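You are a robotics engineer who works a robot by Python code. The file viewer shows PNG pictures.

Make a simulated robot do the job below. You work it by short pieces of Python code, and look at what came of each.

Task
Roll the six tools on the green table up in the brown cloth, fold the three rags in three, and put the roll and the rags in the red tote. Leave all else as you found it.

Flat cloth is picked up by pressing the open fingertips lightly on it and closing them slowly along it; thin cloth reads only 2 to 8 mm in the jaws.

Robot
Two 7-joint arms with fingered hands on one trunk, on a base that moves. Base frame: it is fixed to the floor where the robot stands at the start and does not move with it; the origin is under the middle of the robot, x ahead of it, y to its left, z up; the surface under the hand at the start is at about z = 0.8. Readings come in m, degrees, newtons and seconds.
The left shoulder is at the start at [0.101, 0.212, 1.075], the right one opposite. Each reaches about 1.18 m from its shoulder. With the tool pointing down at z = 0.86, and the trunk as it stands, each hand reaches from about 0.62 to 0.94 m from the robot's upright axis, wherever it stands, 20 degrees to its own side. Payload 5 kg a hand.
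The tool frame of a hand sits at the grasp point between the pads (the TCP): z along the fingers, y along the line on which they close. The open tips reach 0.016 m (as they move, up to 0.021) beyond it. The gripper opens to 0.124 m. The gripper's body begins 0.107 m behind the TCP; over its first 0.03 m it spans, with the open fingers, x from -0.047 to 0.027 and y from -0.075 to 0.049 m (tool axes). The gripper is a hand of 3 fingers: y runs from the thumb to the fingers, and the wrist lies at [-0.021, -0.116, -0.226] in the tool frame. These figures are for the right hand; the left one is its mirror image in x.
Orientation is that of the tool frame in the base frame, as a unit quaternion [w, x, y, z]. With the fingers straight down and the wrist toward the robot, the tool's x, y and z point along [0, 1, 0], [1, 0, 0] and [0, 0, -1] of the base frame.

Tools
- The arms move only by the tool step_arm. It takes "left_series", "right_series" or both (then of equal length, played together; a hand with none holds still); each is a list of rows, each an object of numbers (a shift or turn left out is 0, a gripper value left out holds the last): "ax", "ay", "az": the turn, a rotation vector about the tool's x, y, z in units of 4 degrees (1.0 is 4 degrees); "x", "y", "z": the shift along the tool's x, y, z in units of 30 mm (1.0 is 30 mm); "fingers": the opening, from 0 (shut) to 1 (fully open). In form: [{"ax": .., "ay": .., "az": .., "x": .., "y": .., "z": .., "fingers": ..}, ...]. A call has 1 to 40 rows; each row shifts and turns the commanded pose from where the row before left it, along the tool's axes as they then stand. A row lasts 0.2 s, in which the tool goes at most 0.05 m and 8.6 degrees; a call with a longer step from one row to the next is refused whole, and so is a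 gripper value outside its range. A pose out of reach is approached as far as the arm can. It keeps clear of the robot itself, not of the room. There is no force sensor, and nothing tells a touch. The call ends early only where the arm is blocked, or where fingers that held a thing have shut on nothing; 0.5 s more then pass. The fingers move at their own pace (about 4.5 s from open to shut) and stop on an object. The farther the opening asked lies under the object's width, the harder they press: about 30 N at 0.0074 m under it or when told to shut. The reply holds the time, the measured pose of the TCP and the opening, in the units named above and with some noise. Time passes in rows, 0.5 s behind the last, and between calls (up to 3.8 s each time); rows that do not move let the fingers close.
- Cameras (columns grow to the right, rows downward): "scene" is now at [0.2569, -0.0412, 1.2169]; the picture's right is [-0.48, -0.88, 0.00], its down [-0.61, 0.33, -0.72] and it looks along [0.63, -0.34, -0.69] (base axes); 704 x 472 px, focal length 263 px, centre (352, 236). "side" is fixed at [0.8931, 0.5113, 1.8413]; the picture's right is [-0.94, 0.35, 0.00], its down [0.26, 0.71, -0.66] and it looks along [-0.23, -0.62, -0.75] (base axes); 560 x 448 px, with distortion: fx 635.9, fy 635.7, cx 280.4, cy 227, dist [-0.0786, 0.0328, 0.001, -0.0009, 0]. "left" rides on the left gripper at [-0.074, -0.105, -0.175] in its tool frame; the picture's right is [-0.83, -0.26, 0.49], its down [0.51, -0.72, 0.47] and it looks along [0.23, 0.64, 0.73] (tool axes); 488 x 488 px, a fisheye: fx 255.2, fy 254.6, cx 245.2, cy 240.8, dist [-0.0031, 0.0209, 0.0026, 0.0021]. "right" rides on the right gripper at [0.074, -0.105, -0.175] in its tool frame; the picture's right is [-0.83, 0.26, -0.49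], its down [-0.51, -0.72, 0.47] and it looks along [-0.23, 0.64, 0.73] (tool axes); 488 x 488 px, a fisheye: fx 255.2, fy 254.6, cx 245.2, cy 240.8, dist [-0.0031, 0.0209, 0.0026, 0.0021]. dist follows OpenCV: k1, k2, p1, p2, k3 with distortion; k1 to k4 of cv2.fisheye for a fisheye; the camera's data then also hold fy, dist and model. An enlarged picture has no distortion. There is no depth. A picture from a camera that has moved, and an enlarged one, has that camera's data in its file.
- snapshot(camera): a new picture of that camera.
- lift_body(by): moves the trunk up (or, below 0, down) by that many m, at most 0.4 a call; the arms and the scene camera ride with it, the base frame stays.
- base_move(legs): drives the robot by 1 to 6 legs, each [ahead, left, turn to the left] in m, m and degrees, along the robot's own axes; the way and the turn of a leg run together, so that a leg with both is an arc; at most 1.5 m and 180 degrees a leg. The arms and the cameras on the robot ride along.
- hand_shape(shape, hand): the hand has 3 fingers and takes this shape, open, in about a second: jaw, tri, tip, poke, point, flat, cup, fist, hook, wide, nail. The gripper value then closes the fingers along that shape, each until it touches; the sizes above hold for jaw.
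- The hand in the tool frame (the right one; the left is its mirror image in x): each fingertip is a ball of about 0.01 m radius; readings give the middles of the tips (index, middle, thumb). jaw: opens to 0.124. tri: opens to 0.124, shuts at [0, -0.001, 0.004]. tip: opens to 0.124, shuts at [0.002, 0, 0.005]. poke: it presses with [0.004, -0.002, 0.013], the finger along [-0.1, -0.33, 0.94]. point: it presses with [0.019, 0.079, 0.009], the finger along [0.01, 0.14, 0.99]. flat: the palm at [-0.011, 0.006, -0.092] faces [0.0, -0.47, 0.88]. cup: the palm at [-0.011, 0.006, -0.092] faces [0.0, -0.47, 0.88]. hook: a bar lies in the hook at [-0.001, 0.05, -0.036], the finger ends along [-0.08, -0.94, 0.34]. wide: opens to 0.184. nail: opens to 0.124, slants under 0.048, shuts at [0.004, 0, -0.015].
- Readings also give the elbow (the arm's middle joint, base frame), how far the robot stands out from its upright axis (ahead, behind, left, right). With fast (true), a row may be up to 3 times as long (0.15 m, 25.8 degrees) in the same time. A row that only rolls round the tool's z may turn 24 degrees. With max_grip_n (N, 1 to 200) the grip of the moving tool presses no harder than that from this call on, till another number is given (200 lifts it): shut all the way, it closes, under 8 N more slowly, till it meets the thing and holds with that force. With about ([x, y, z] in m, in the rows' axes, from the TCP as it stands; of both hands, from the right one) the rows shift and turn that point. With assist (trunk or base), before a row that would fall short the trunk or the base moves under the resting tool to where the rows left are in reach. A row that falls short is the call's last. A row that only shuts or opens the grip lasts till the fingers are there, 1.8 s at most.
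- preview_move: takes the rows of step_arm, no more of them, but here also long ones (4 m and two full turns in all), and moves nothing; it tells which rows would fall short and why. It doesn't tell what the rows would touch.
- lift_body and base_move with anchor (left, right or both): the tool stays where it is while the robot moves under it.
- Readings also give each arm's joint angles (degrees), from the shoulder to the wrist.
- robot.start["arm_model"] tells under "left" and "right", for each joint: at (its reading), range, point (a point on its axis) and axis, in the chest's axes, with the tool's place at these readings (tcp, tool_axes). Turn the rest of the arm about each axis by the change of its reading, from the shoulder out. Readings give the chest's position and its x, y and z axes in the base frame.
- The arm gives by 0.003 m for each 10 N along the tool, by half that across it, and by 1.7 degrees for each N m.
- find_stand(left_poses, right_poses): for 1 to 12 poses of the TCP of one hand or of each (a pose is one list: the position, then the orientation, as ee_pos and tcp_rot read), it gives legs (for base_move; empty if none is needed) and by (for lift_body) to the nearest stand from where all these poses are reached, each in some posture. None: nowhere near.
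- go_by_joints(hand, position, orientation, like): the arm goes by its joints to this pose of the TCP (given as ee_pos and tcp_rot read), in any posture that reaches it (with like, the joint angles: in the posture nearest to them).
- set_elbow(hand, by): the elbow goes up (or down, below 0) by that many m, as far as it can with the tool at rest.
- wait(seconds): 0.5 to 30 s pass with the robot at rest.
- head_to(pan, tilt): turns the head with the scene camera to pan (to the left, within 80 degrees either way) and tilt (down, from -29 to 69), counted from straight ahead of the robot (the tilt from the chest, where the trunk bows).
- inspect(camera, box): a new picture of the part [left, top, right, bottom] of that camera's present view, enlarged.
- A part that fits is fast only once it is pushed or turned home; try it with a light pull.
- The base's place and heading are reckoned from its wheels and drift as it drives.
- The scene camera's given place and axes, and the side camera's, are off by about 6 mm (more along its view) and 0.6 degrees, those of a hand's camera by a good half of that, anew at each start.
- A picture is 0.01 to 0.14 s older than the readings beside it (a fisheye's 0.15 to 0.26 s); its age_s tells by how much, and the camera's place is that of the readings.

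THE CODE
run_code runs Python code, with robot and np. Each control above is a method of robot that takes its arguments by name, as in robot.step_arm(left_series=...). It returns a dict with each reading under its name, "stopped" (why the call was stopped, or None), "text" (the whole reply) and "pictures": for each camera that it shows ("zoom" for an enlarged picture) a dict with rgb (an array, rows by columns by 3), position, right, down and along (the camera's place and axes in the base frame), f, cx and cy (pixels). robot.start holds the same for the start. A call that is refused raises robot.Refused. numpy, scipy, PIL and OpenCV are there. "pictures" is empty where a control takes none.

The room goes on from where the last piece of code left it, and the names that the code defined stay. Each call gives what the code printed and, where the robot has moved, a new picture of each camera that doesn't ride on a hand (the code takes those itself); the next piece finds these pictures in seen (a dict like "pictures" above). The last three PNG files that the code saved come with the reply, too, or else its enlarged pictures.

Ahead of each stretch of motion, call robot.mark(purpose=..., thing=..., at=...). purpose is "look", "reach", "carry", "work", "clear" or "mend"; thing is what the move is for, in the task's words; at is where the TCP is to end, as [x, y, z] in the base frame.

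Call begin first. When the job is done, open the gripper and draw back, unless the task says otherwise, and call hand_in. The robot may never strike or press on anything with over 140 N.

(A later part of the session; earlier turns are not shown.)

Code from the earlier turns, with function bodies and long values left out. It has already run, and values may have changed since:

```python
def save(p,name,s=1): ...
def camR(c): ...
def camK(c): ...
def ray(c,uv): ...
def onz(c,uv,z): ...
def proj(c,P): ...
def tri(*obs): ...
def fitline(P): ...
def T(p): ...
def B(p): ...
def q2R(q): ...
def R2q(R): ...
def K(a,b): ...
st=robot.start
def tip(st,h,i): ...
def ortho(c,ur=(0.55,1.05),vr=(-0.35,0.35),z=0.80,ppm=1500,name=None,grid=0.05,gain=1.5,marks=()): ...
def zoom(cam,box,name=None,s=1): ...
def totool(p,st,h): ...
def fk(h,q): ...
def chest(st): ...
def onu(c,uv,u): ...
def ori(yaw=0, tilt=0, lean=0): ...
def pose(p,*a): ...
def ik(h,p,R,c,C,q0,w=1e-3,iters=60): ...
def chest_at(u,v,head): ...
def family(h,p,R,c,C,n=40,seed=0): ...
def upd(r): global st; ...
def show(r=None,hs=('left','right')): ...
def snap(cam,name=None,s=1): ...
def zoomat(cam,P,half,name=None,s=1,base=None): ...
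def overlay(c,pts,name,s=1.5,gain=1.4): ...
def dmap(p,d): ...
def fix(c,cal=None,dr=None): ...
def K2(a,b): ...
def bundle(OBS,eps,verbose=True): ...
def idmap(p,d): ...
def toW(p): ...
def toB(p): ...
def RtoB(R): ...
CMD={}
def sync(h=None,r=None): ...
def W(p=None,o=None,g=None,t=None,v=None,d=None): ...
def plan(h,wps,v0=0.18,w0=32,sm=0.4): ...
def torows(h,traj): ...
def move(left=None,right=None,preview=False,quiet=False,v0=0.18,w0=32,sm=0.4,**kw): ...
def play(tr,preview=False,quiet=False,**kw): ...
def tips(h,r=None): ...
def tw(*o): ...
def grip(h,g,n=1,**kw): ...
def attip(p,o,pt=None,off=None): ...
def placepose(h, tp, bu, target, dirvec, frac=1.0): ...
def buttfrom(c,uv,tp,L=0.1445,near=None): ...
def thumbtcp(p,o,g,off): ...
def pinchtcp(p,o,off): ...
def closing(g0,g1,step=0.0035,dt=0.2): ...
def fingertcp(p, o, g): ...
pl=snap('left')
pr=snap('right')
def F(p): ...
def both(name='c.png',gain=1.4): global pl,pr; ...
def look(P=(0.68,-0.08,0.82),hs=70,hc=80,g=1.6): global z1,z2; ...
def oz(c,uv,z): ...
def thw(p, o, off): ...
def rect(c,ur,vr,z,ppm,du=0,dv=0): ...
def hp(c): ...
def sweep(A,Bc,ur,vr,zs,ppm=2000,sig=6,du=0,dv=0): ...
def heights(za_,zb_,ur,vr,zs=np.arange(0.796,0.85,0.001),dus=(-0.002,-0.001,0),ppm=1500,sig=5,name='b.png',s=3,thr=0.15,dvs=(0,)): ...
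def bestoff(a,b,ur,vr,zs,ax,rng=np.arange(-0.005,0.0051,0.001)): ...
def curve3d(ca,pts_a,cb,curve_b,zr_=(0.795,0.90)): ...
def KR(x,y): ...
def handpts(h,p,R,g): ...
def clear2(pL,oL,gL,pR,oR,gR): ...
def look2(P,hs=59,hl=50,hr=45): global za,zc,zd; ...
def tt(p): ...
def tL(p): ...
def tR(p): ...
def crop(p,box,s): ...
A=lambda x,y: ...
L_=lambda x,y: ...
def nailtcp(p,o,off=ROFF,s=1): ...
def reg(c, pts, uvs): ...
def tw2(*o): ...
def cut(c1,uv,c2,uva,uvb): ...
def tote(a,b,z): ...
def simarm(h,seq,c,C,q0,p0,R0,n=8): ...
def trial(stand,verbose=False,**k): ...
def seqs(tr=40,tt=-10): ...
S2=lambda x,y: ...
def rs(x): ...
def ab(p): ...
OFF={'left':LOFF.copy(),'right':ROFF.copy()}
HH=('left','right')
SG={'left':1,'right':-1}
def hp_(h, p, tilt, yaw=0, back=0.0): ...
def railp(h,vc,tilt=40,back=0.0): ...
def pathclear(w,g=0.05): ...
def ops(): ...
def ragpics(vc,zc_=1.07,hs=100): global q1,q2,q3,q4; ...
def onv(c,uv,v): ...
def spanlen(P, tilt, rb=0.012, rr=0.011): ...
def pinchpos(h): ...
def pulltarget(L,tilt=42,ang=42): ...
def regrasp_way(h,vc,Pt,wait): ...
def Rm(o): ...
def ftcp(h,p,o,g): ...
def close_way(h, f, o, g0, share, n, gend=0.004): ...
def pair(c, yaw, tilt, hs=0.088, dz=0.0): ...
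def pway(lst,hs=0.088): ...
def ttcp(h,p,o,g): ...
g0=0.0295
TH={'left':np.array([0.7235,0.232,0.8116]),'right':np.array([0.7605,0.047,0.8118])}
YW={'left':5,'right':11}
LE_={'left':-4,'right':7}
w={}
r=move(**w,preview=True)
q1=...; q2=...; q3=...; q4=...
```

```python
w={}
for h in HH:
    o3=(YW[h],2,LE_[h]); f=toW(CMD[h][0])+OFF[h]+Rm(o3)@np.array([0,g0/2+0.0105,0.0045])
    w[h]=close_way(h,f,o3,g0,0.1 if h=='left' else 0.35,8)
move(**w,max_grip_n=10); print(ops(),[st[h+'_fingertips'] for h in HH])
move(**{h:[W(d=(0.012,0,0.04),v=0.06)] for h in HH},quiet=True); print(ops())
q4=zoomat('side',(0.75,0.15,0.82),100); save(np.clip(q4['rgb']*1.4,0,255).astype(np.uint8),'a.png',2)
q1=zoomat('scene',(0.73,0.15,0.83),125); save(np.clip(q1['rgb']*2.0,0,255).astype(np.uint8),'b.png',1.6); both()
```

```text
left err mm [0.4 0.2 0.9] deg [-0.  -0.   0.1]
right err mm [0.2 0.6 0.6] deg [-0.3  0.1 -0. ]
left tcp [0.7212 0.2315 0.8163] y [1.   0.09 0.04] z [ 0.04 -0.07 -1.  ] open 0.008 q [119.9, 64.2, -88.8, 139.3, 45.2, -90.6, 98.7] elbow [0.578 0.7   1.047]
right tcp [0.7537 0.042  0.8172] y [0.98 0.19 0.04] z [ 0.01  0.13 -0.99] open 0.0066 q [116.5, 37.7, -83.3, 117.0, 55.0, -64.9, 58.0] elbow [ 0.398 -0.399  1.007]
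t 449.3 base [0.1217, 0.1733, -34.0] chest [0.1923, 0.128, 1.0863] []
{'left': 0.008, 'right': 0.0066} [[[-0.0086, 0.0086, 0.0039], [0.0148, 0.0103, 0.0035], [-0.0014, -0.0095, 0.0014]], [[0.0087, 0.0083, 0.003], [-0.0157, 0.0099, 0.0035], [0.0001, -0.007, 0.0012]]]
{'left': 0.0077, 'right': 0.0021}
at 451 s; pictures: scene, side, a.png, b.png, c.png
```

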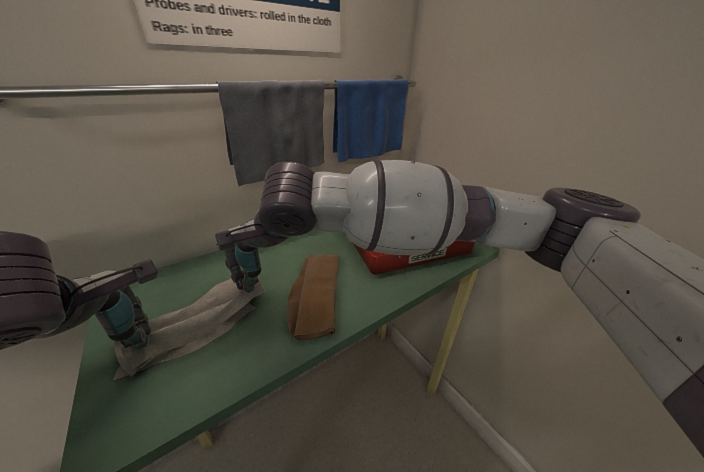

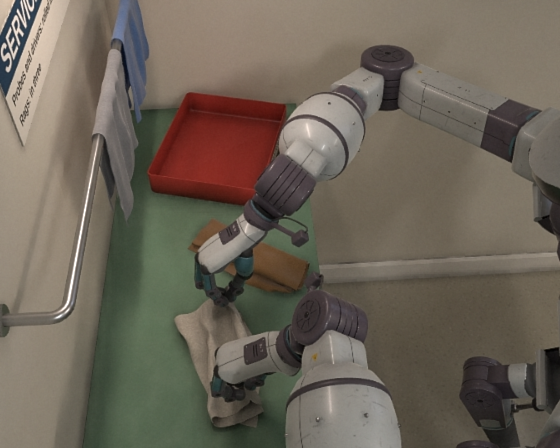

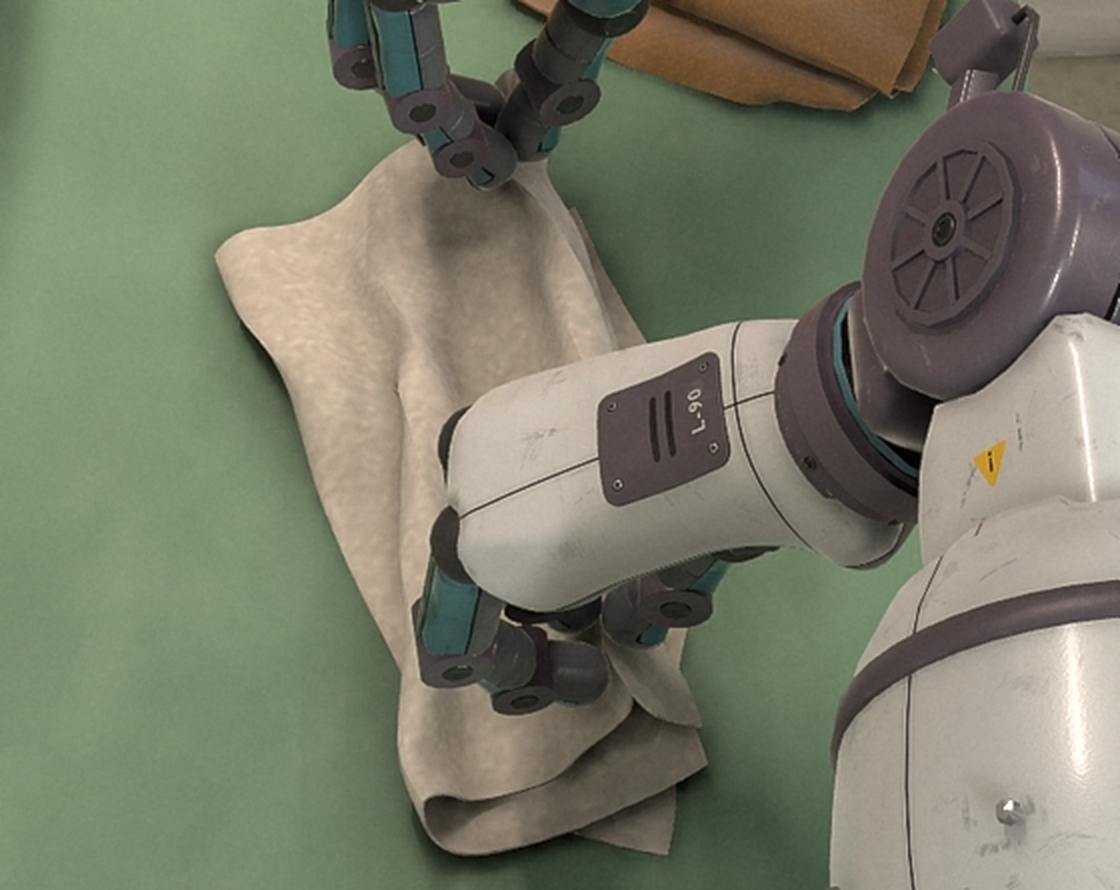

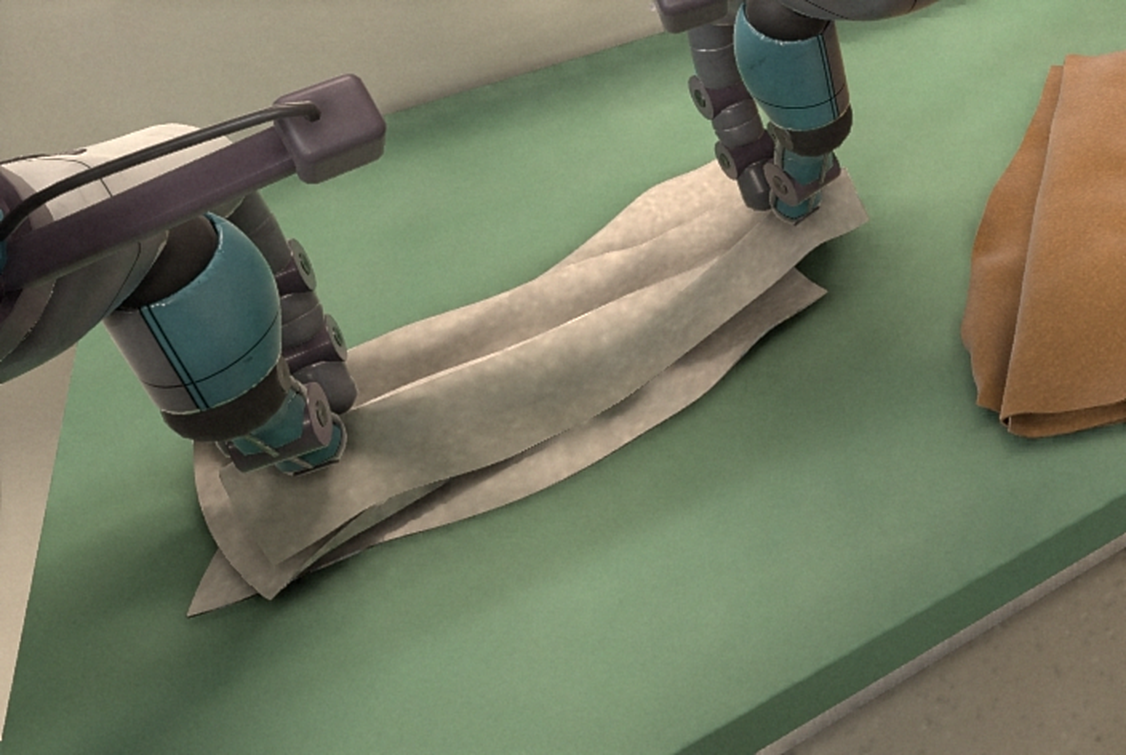

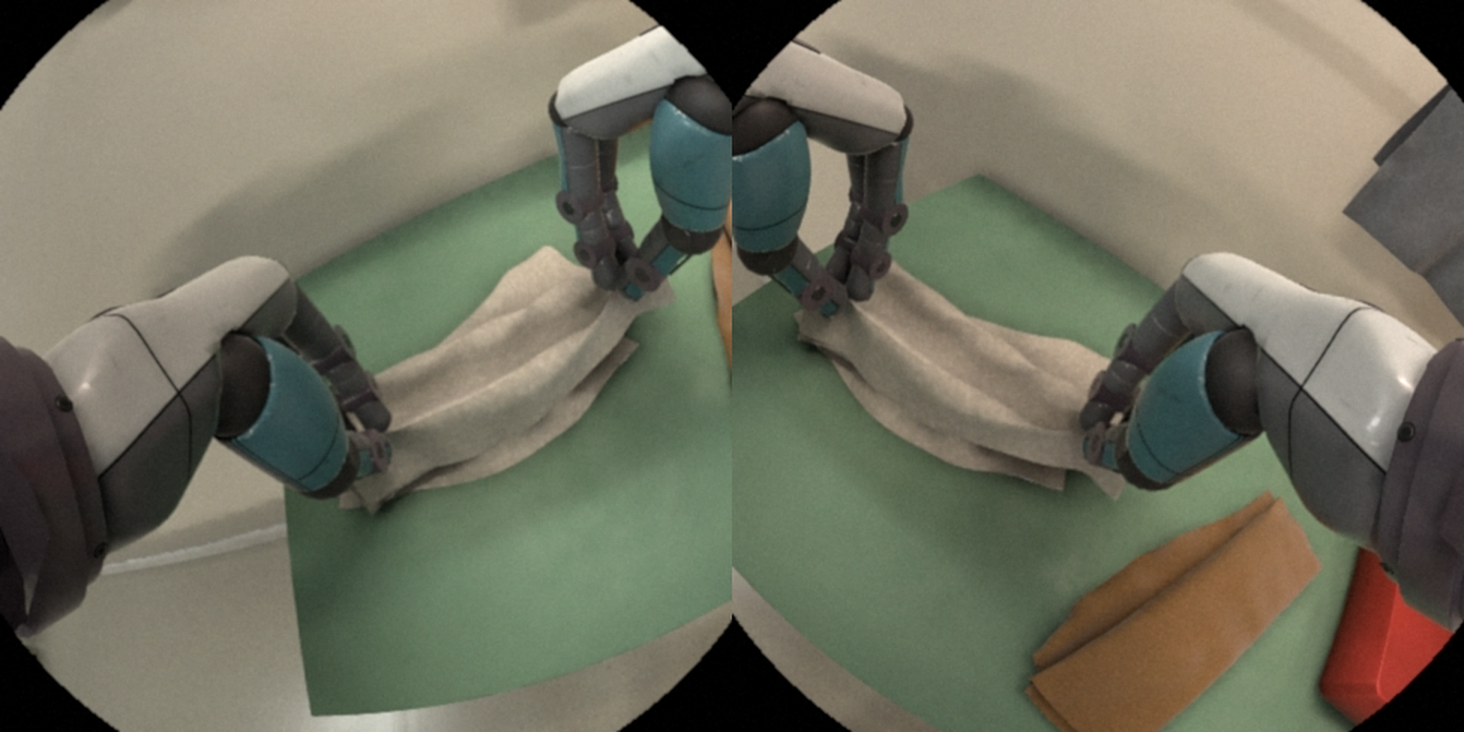

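```python
move(**{h:[W(d=(0.025,0,0.07),v=0.09)] for h in HH},quiet=True); print(ops())
q4=zoomat('side',(0.77,0.17,0.85),100); save(np.clip(q4['rgb']*1.4,0,255).astype(np.uint8),'a.png',2)
q1=zoomat('scene',(0.76,0.15,0.86),125); save(np.clip(q1['rgb']*2.0,0,255).astype(np.uint8),'b.png',1.6); both()
```

```text
{'left': 0.0077, 'right': 0.0028}
at 453 s; pictures: scene, side, a.png, b.png, c.png
```

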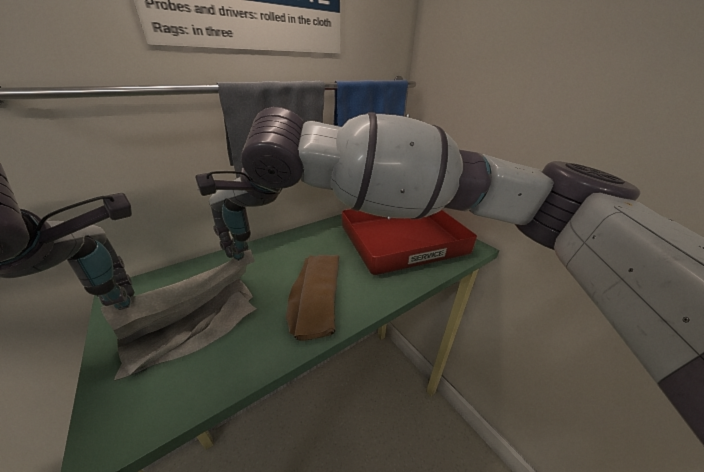

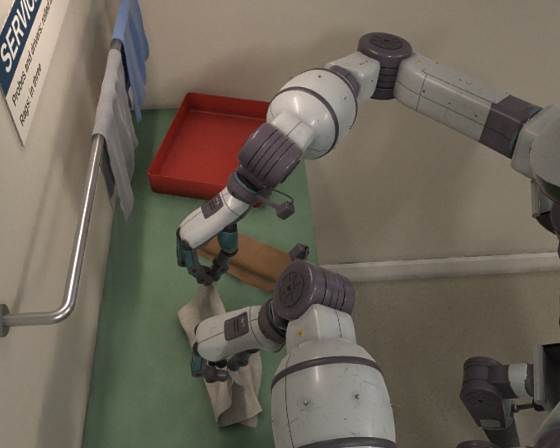

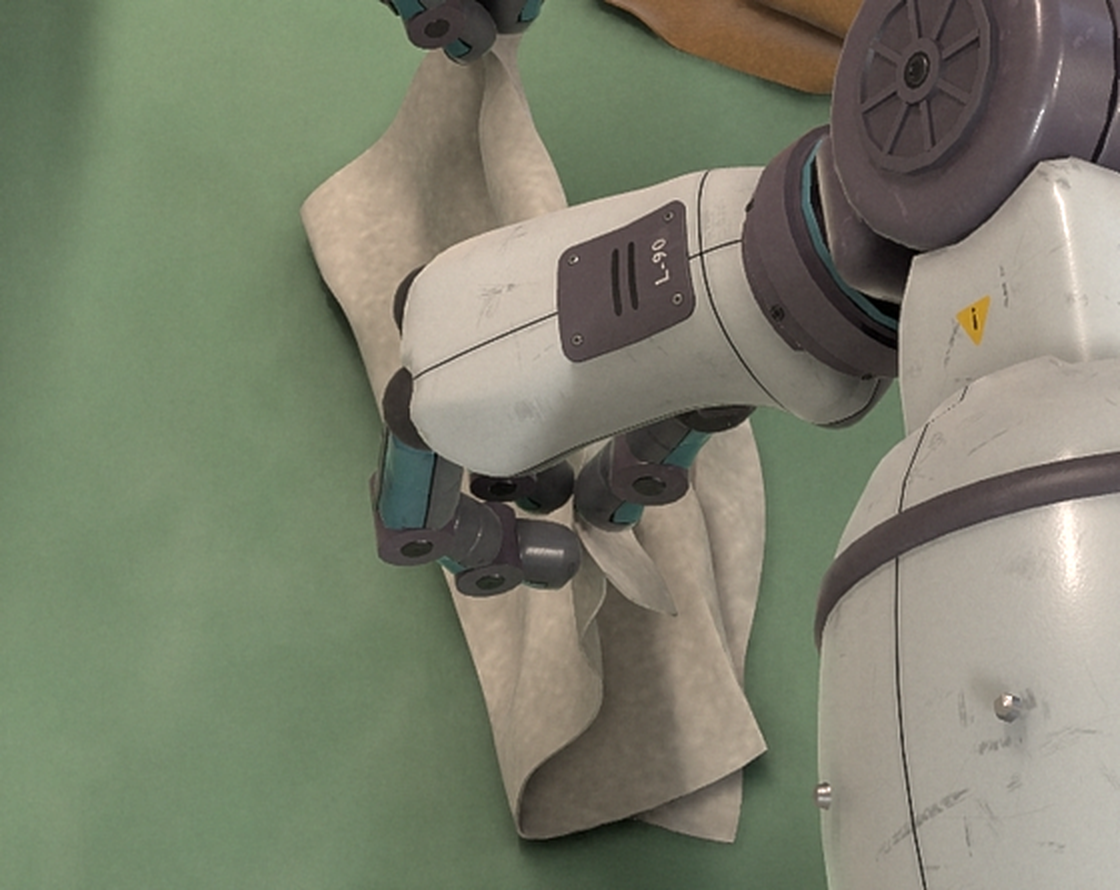

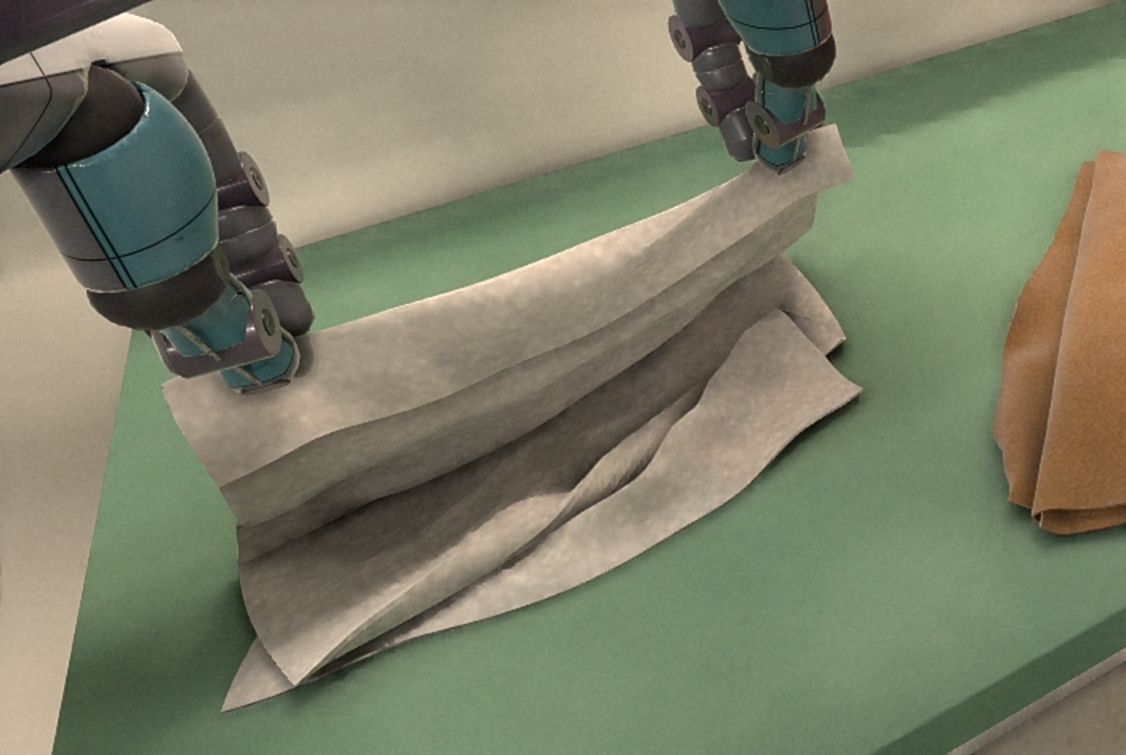

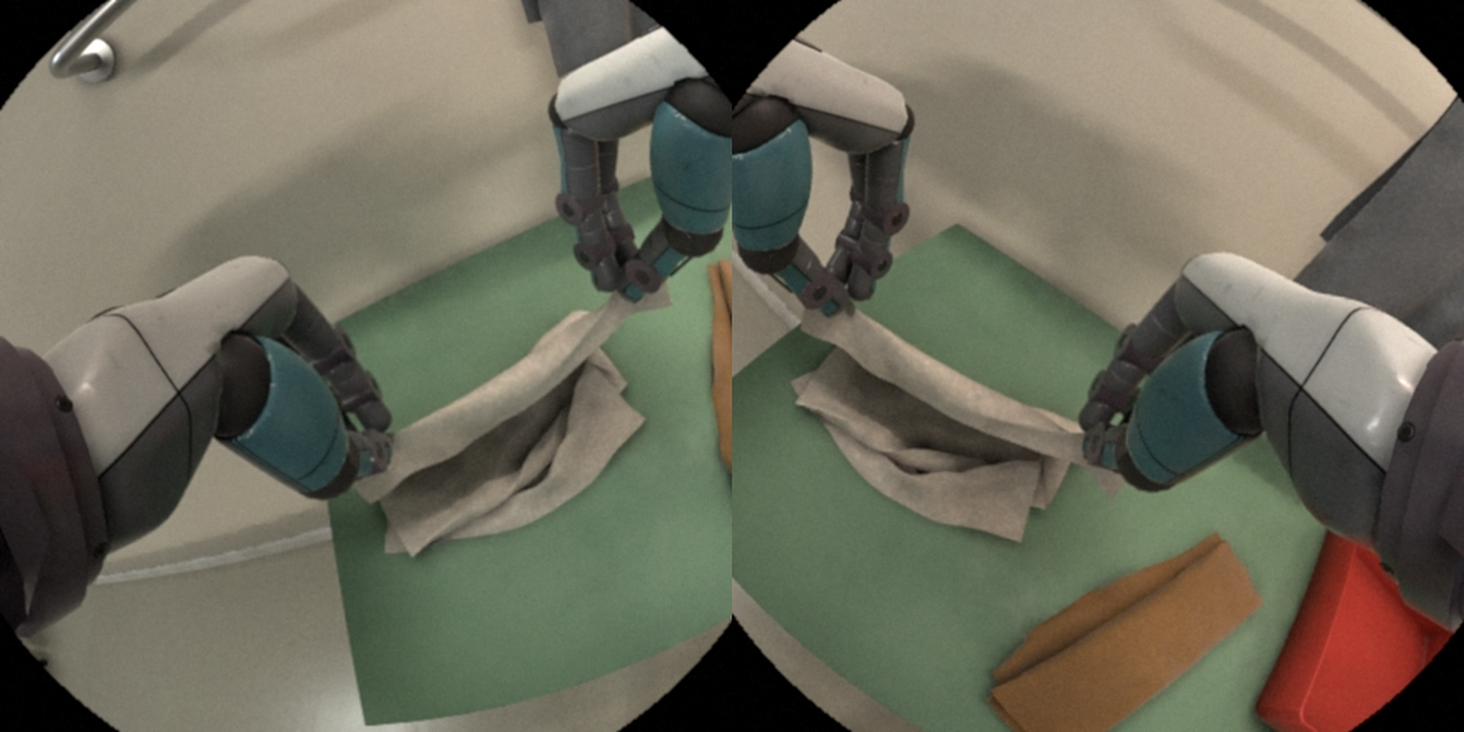

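```python
print(pinchpos('left'),pinchpos('right'))
LN={'left':-7,'right':3}; HSb=0.0915; A0=-0.106
w=pway([((0.79,0.135,1.10),7,10,1.3),((0.785,0.08,1.22),3,16,1.0),((0.72,-0.25,1.25),-10,16,1.8),(tote(A0+0.008,0,1.24),-15.3,12,1.2),(tote(A0+0.004,0,1.20),-15.3,10,0.7)],HSb)
r=move(**w,preview=True); print(pathclear(w,0.01))
if 'every row is in reach' in r['text'] and pathclear(w,0.01)>0.01:
    robot.mark(purpose="carry",thing="the beige rag",at=F(w['left'][-1]['p']))
    move(**w,sm=0.6); print(ops())
    def totepics(z=0.9,hs=100,hc=130):
        global q1,q4
        q4=zoomat('side',tote(-0.03,0,z),hs); save(np.clip(q4['rgb']*1.5,0,255).astype(np.uint8),'a.png',2)
        q1=zoomat('scene',tote(-0.03,0,z),hc); save(np.clip(q1['rgb']*2.0,0,255).astype(np.uint8),'b.png',1.6); both()
    totepics(0.95,120,140)
```

```text
[0.7608 0.2294 0.9214] [0.791  0.0472 0.9217]
32 rows; every row is in reach
left fingertips at the last pose, as now bent (base frame): [[0.595, -0.496, 1.202], [0.609, -0.477, 1.2], [0.583, -0.48, 1.2]]
right fingertips at the last pose, as now bent (base frame): [[0.506, -0.644, 1.202], [0.492, -0.665, 1.201], [0.49, -0.643, 1.201]]
0.023
left err mm [ 1.2  0.7 -0.9] deg [-0.2  0.   0.1]
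right err mm [ 0.8 -1.1 -1. ] deg [-0.2 -0.2 -0.1]
left tcp [ 0.7055 -0.2939  1.203 ] y [ 0.95 -0.26  0.18] z [ 0.14 -0.16 -0.98] open 0.0073 q [148.8, -0.2, -75.9, 80.2, 63.3, -94.3, 80.8] elbow [0.636 0.209 1.263]
right tcp [ 0.659  -0.4798  1.2039] y [ 0.95 -0.26  0.18] z [ 0.18 -0.   -0.98] open 0.0028 q [138.7, 69.2, -63.3, 93.8, 81.2, -82.9, 22.2] elbow [ 0.154 -0.503  1.132]
t 459.8 base [0.1217, 0.1733, -34.0] chest [0.1927, 0.1279, 1.0865] []
{'left': 0.0073, 'right': 0.0028}
at 460 s; pictures: scene, side, a.png, b.png, c.png
```

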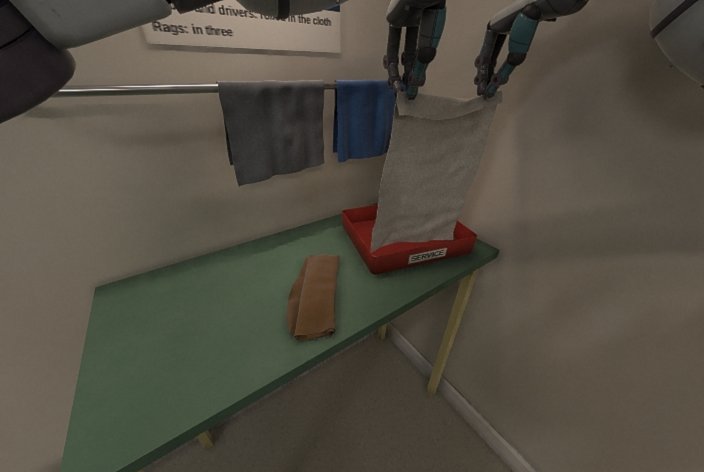

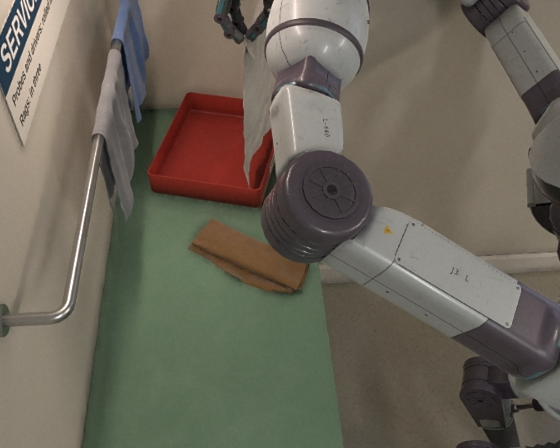

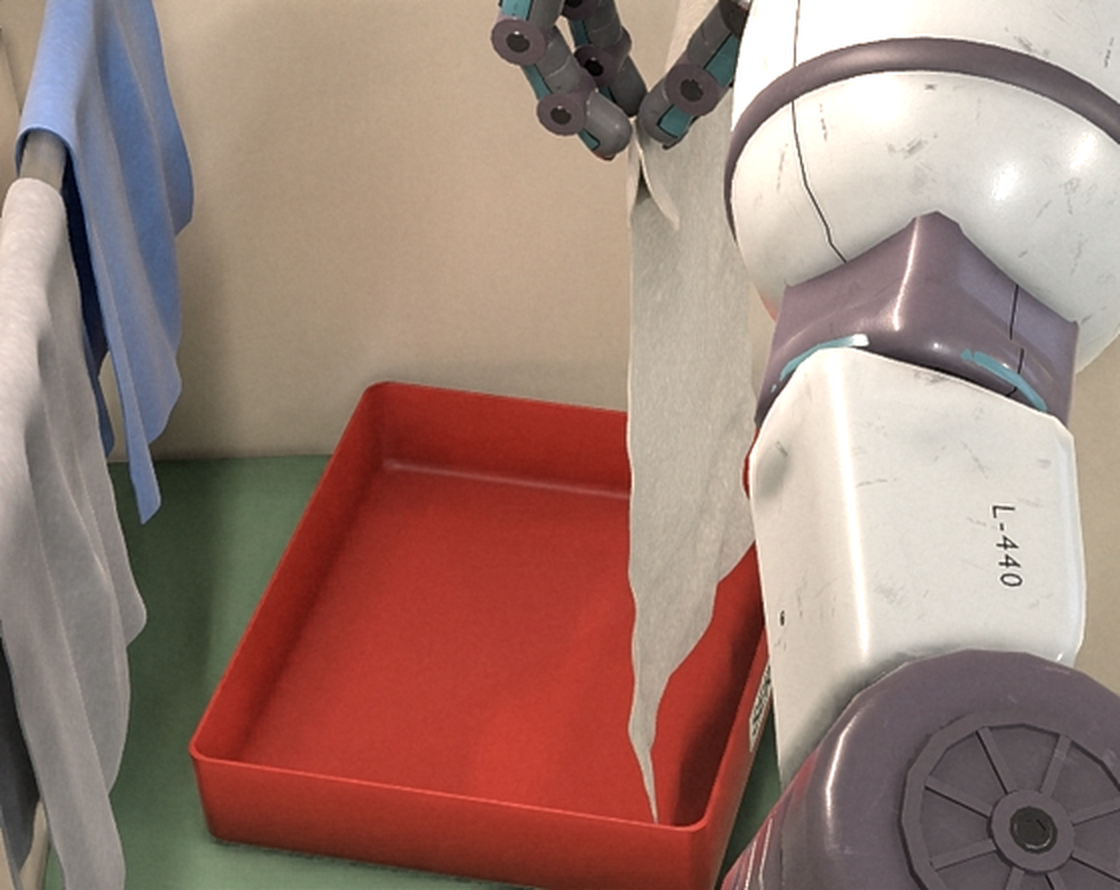

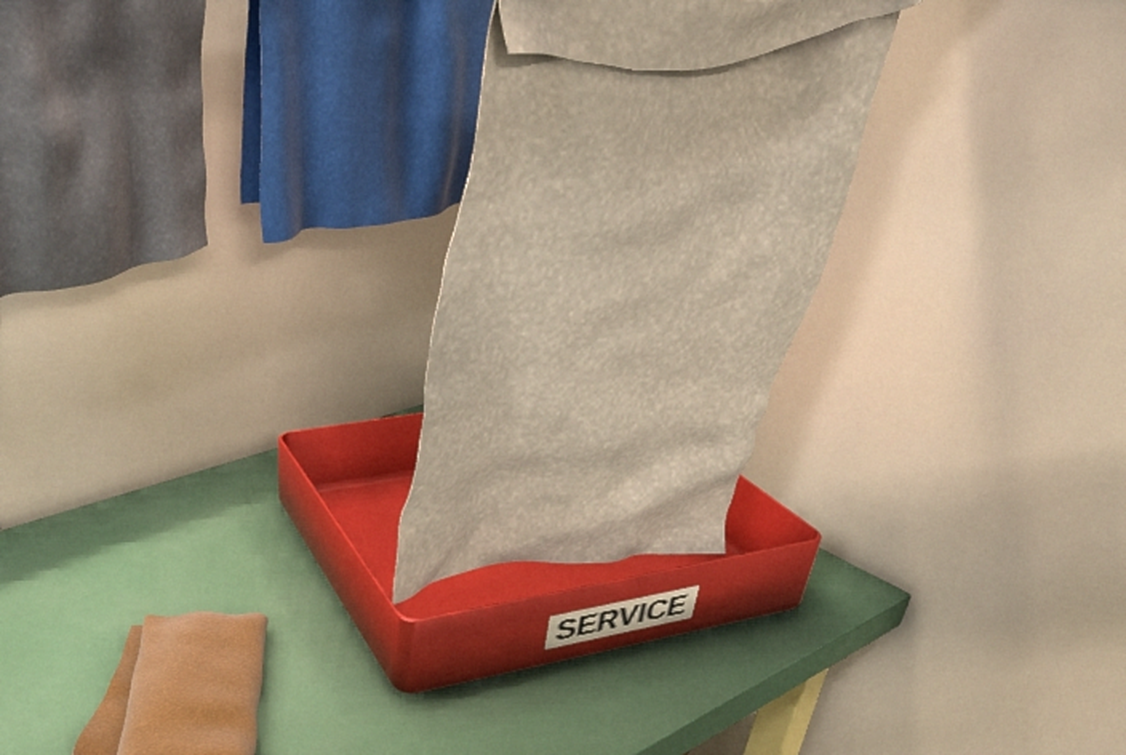

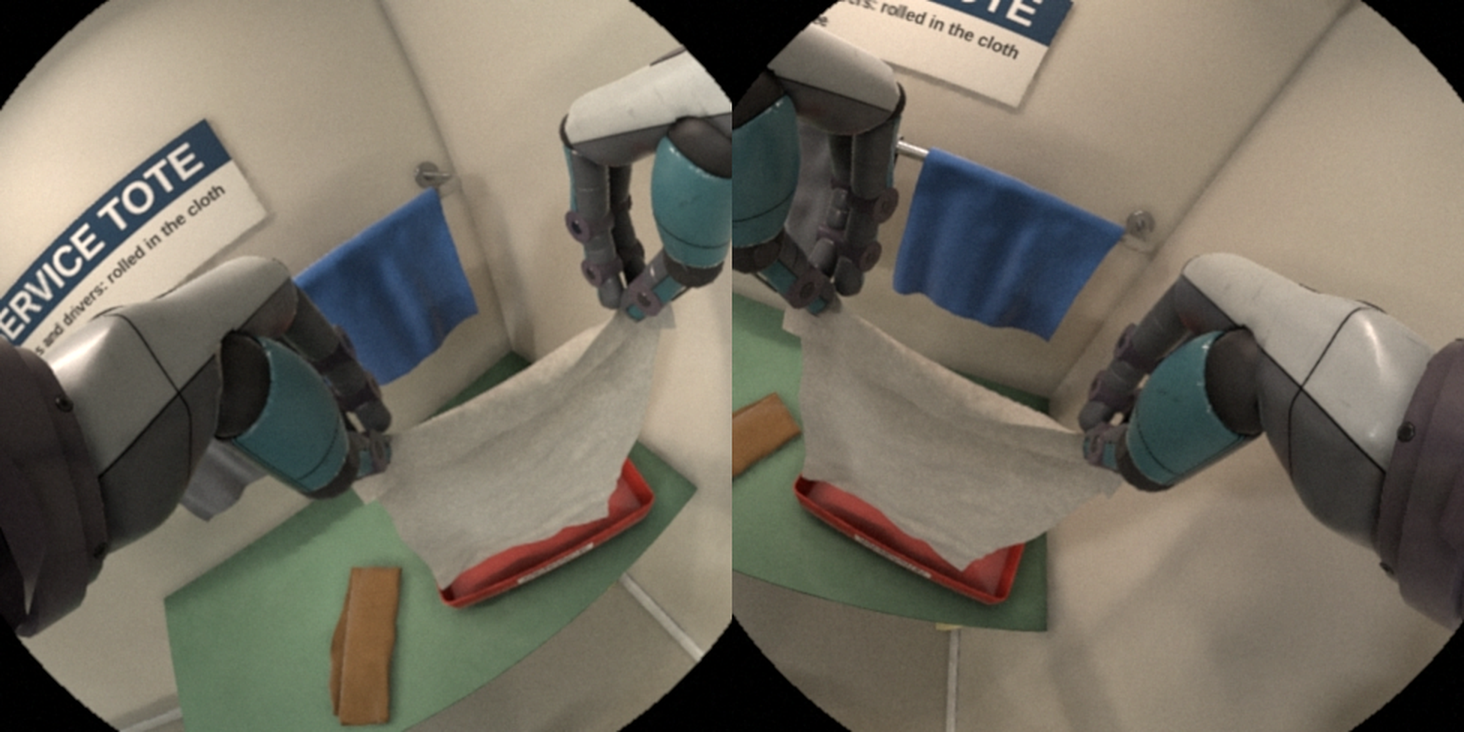

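```python
def twa(*o):
    p,e=tw(*o); return ab(p),e.max()
print('bottom L',twa((q1,A(394,604)),(q4,S2(657,823))),twa((q1,A(394,604)),(pl,L_(442,589)),(pr,KR(806,478))))
print('bottom R',twa((q1,A(724,553)),(pr,KR(965,571))),twa((q1,A(724,553)),(pl,L_(607,516)),(pr,KR(965,571))))
print('cuff L',twa((q1,A(508,53)),(q4,S2(677,230))))
print({h:ab(pinchpos(h)) for h in HH})
k1=zoomat('scene',tote(-0.1,0,1.18),75); save(np.clip(k1['rgb']*2.0,0,255).astype(np.uint8),'a.png',1.6)
k2=zoomat('left',tote(-0.1,0,0.87),80); k3=zoomat('right',tote(-0.1,0,0.87),80)
save(np.clip(np.hstack([k2['rgb'],k3['rgb']])*1.6,0,255).astype(np.uint8),'c.png',1.5)
```

```text
bottom L (array([-0.1108,  0.151 ,  0.8562]), np.float64(0.0003791706653350787)) (array([-0.1095,  0.1488,  0.8527]), np.float64(0.005504704086011806))
bottom R (array([-0.1149, -0.0923,  0.8455]), np.float64(0.0036567149004404025)) (array([-0.1134, -0.0912,  0.8451]), np.float64(0.00551551619373894))
cuff L (array([-0.1221,  0.1169,  1.1646]), np.float64(0.0005953571476398078))
{'left': array([-0.102 ,  0.0915,  1.2   ]), 'right': array([-0.102 , -0.0915,  1.2   ])}
at 460 s; pictures: a.png, c.png
```

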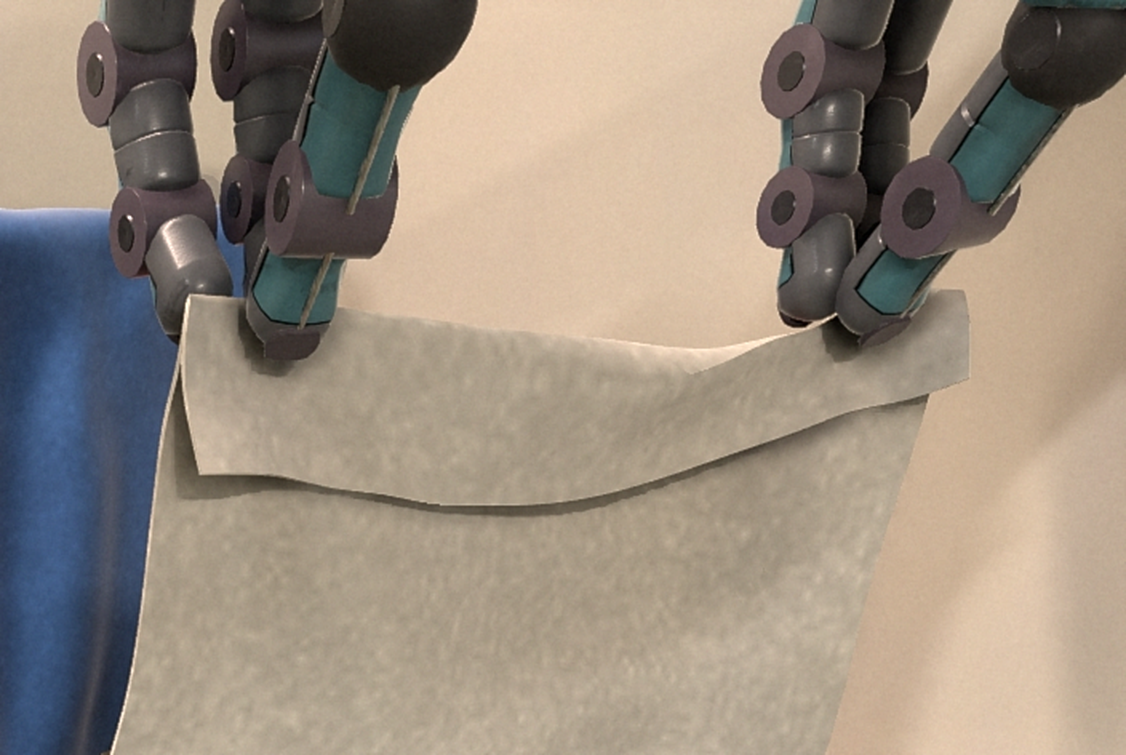

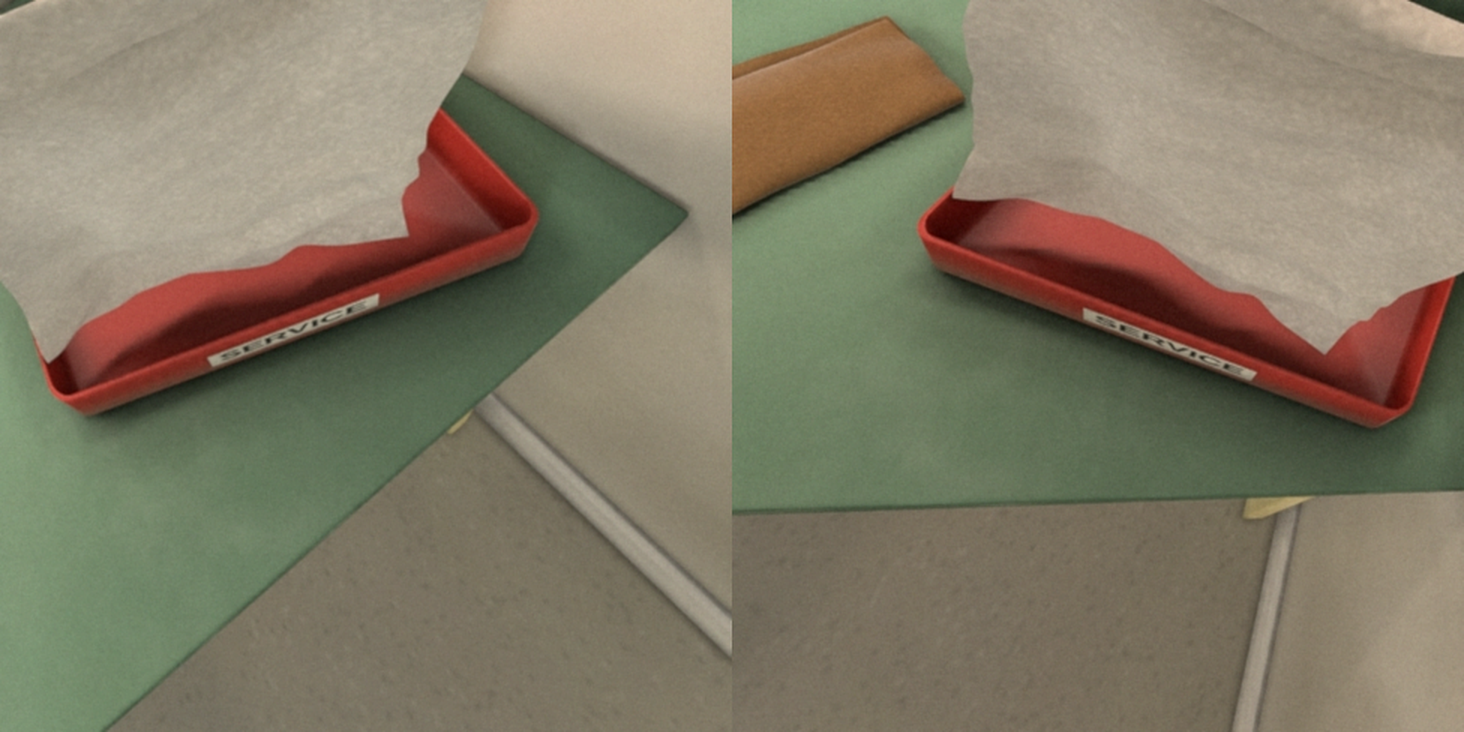

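```python
def tway(lst,hs,dl=0.0,db=0.0):
    # rows of (a, z, tilt, t[, share of dl that is taken along a]) for the right pinch; the left one is dl shorter
    w={h:[] for h in HH}
    for a,z,tilt,t,*k in lst:
        k=k[0] if k else 0.0
        for h in HH:
            d=dl if h=='left' else 0.0
            w[h].append(W(hp_(h,tote(a-d*k,SG[h]*hs+db,z-d*(1-abs(k))),tilt,-15.3),(-15.3,tilt,LN[h]),t=t))
    return w
ZF=0.803; l=0.358; zc0=ZF+l; a0=-0.104
w=tway([(a0,1.195,10,0.9),(a0,zc0+0.012,10,0.7),(a0+0.004,zc0-0.002,10,0.4),(a0+0.03,zc0-0.014,10,0.6),(a0+0.062,zc0-0.051,10,0.7),(a0+0.130,zc0-0.123,10,1.2)],HSb,0.014,-0.002)
r=move(**w,preview=True)
if 'every row is in reach' in r['text']:
    robot.mark(purpose="work",thing="the beige rag",at=F(w['left'][-1]['p']))
    move(**w); totepics(0.87,100,110)
```

```text
25 rows; every row is in reach
left fingertips at the last pose, as now bent (base frame): [[0.703, -0.565, 1.026], [0.716, -0.546, 1.024], [0.691, -0.549, 1.024]]
right fingertips at the last pose, as now bent (base frame): [[0.614, -0.713, 1.041], [0.6, -0.734, 1.039], [0.597, -0.714, 1.039]]
left err mm [ 1.7  0.7 -1. ] deg [-0. -0. -0.]
right err mm [ 0.4 -0.7 -0.7] deg [-0.2 -0.3  0. ]
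left tcp [ 0.8289 -0.3296  1.0269] y [ 0.95 -0.26  0.17] z [ 0.13 -0.16 -0.98] open 0.0073 q [137.0, -0.7, -85.5, 71.5, 54.3, -78.9, 78.5] elbow [0.663 0.195 1.163]
right tcp [ 0.7816 -0.5152  1.0422] y [ 0.95 -0.26  0.18] z [ 0.18 -0.   -0.98] open 0.0028 q [127.3, 63.6, -70.0, 84.8, 75.5, -64.8, 20.2] elbow [ 0.209 -0.496  1.09 ]
t 466.0 base [0.1217, 0.1733, -34.0] chest [0.193, 0.1279, 1.0868] []
at 466 s; pictures: scene, side, a.png, b.png, c.png
```

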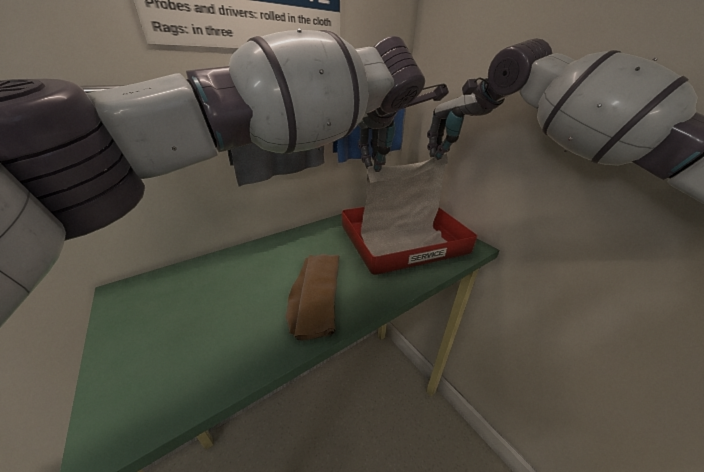

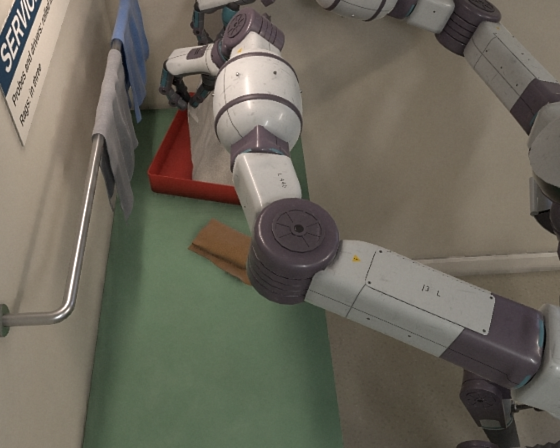

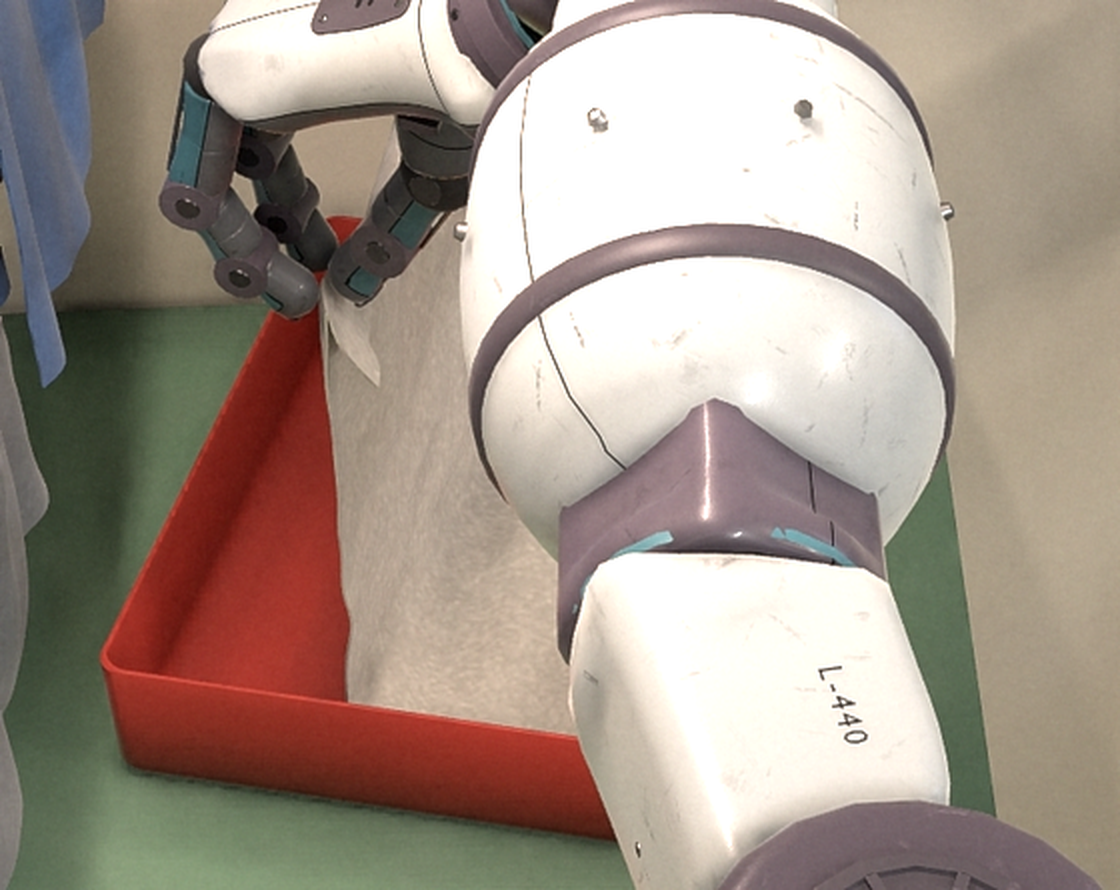

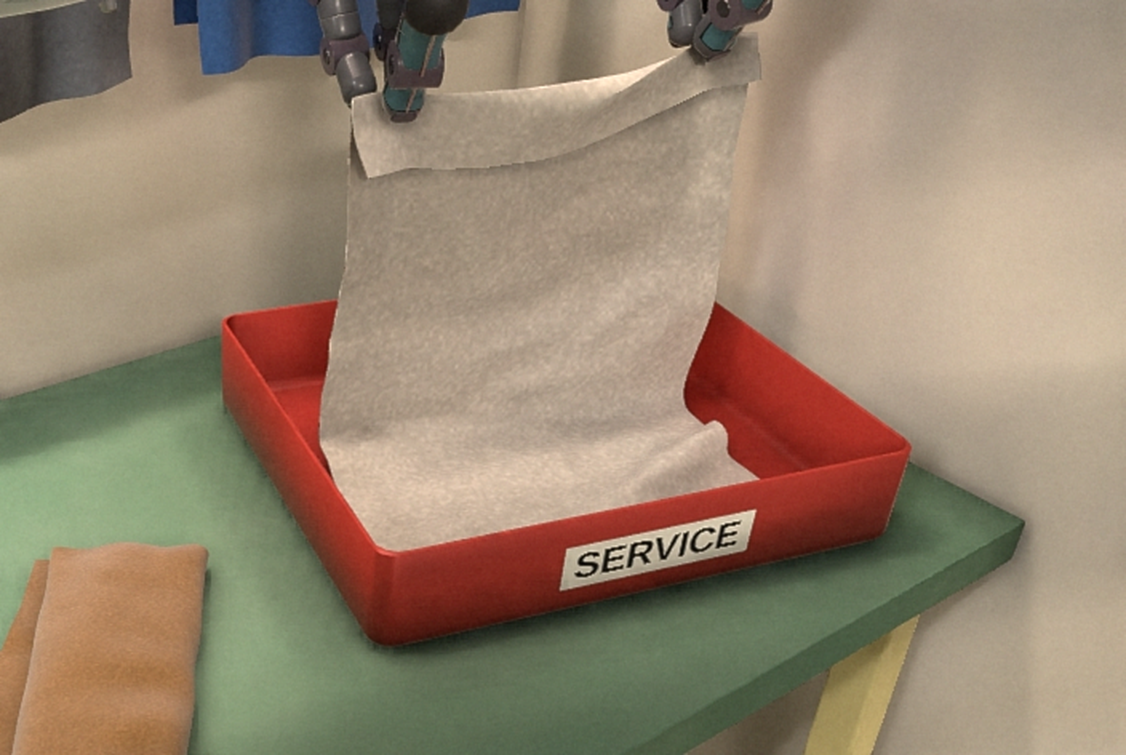

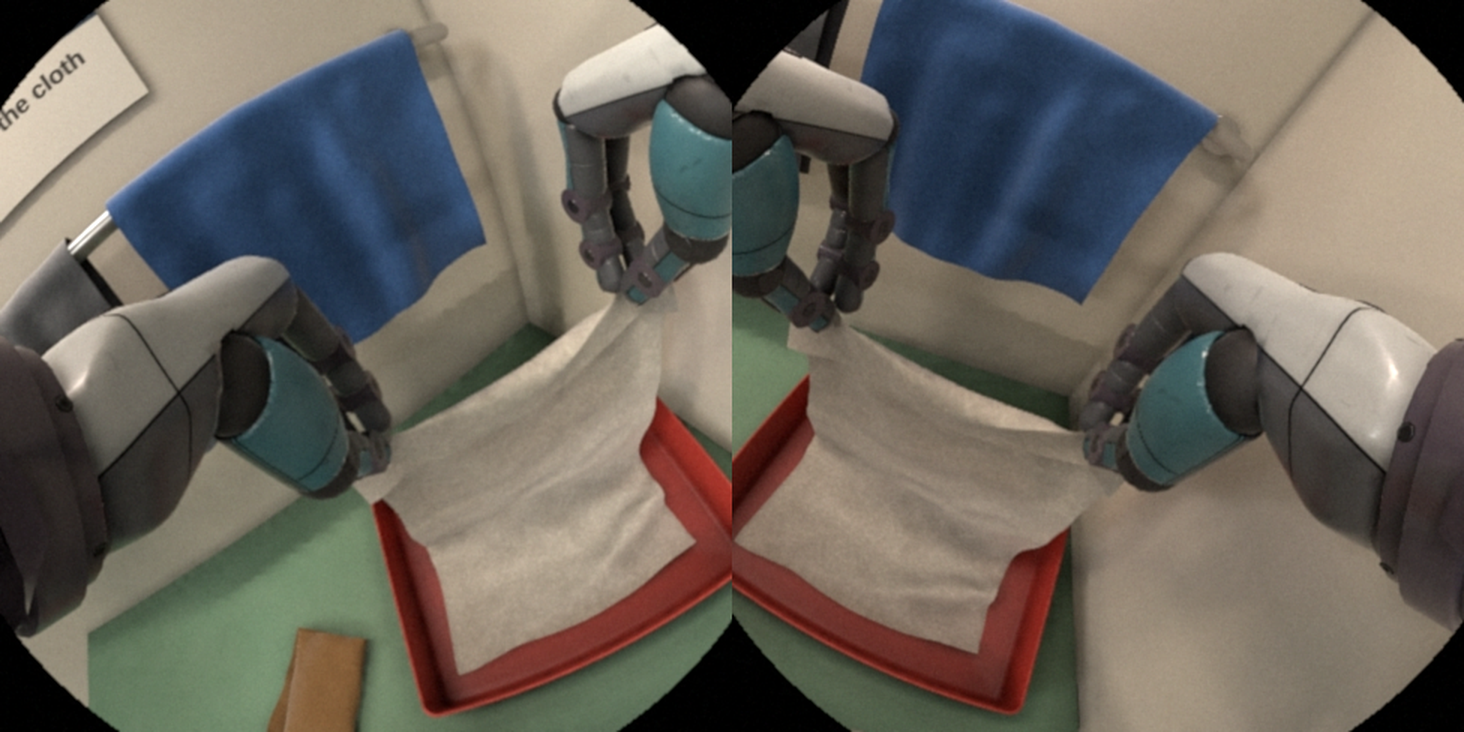

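```python
print('hem L',twa((pl,L_(459,675)),(pr,KR(733,543))),ab(oz(pl,L_(459,675),0.804)))
print('hem R',twa((pl,L_(696,542)),(pr,KR(977,653))),ab(oz(pr,KR(977,653),0.804)),ab(oz(pl,L_(696,542),0.804)))
print('hem mid',ab(oz(pl,L_(590,619),0.804)),ab(oz(pr,KR(850,610),0.804)))
print('left edge at touch',ab(oz(pl,L_(430,548),0.806)),ab(oz(pr,KR(806,452),0.806)),'right',ab(oz(q1,A(686,408),0.807)),ab(oz(pr,KR(1013,558),0.807)))
print('wrinkle',twa((q1,A(718,423)),(pl,L_(663,490))))
print('rim NL',ab(oz(pl,L_(435,714),0.858)),'rim NR',ab(oz(pr,KR(1015,712),0.858)))
```

```text
hem L (array([-0.1059,  0.1328,  0.7925]), np.float64(0.003689791328396086)) [-0.1027  0.1307  0.804 ]
hem R (array([-0.0906, -0.1193,  0.8066]), np.float64(0.0025613505326406273)) [-0.093  -0.1201  0.804 ] [-0.0878 -0.1201  0.804 ]
hem mid [-0.0994  0.0022  0.804 ] [-0.1043  0.0021  0.804 ]
left edge at touch [0.0351 0.1207 0.806 ] [0.0089 0.1187 0.806 ] right [ 0.0131 -0.1179  0.807 ] [ 0.0149 -0.1238  0.807 ]
wrinkle (array([-0.0277, -0.113 ,  0.8206]), np.float64(0.0020443169782685807))
rim NL [-0.1308  0.1456  0.858 ] rim NR [-0.1352 -0.1529  0.858 ]
at 466 s; pictures: none, as the robot has not moved
```

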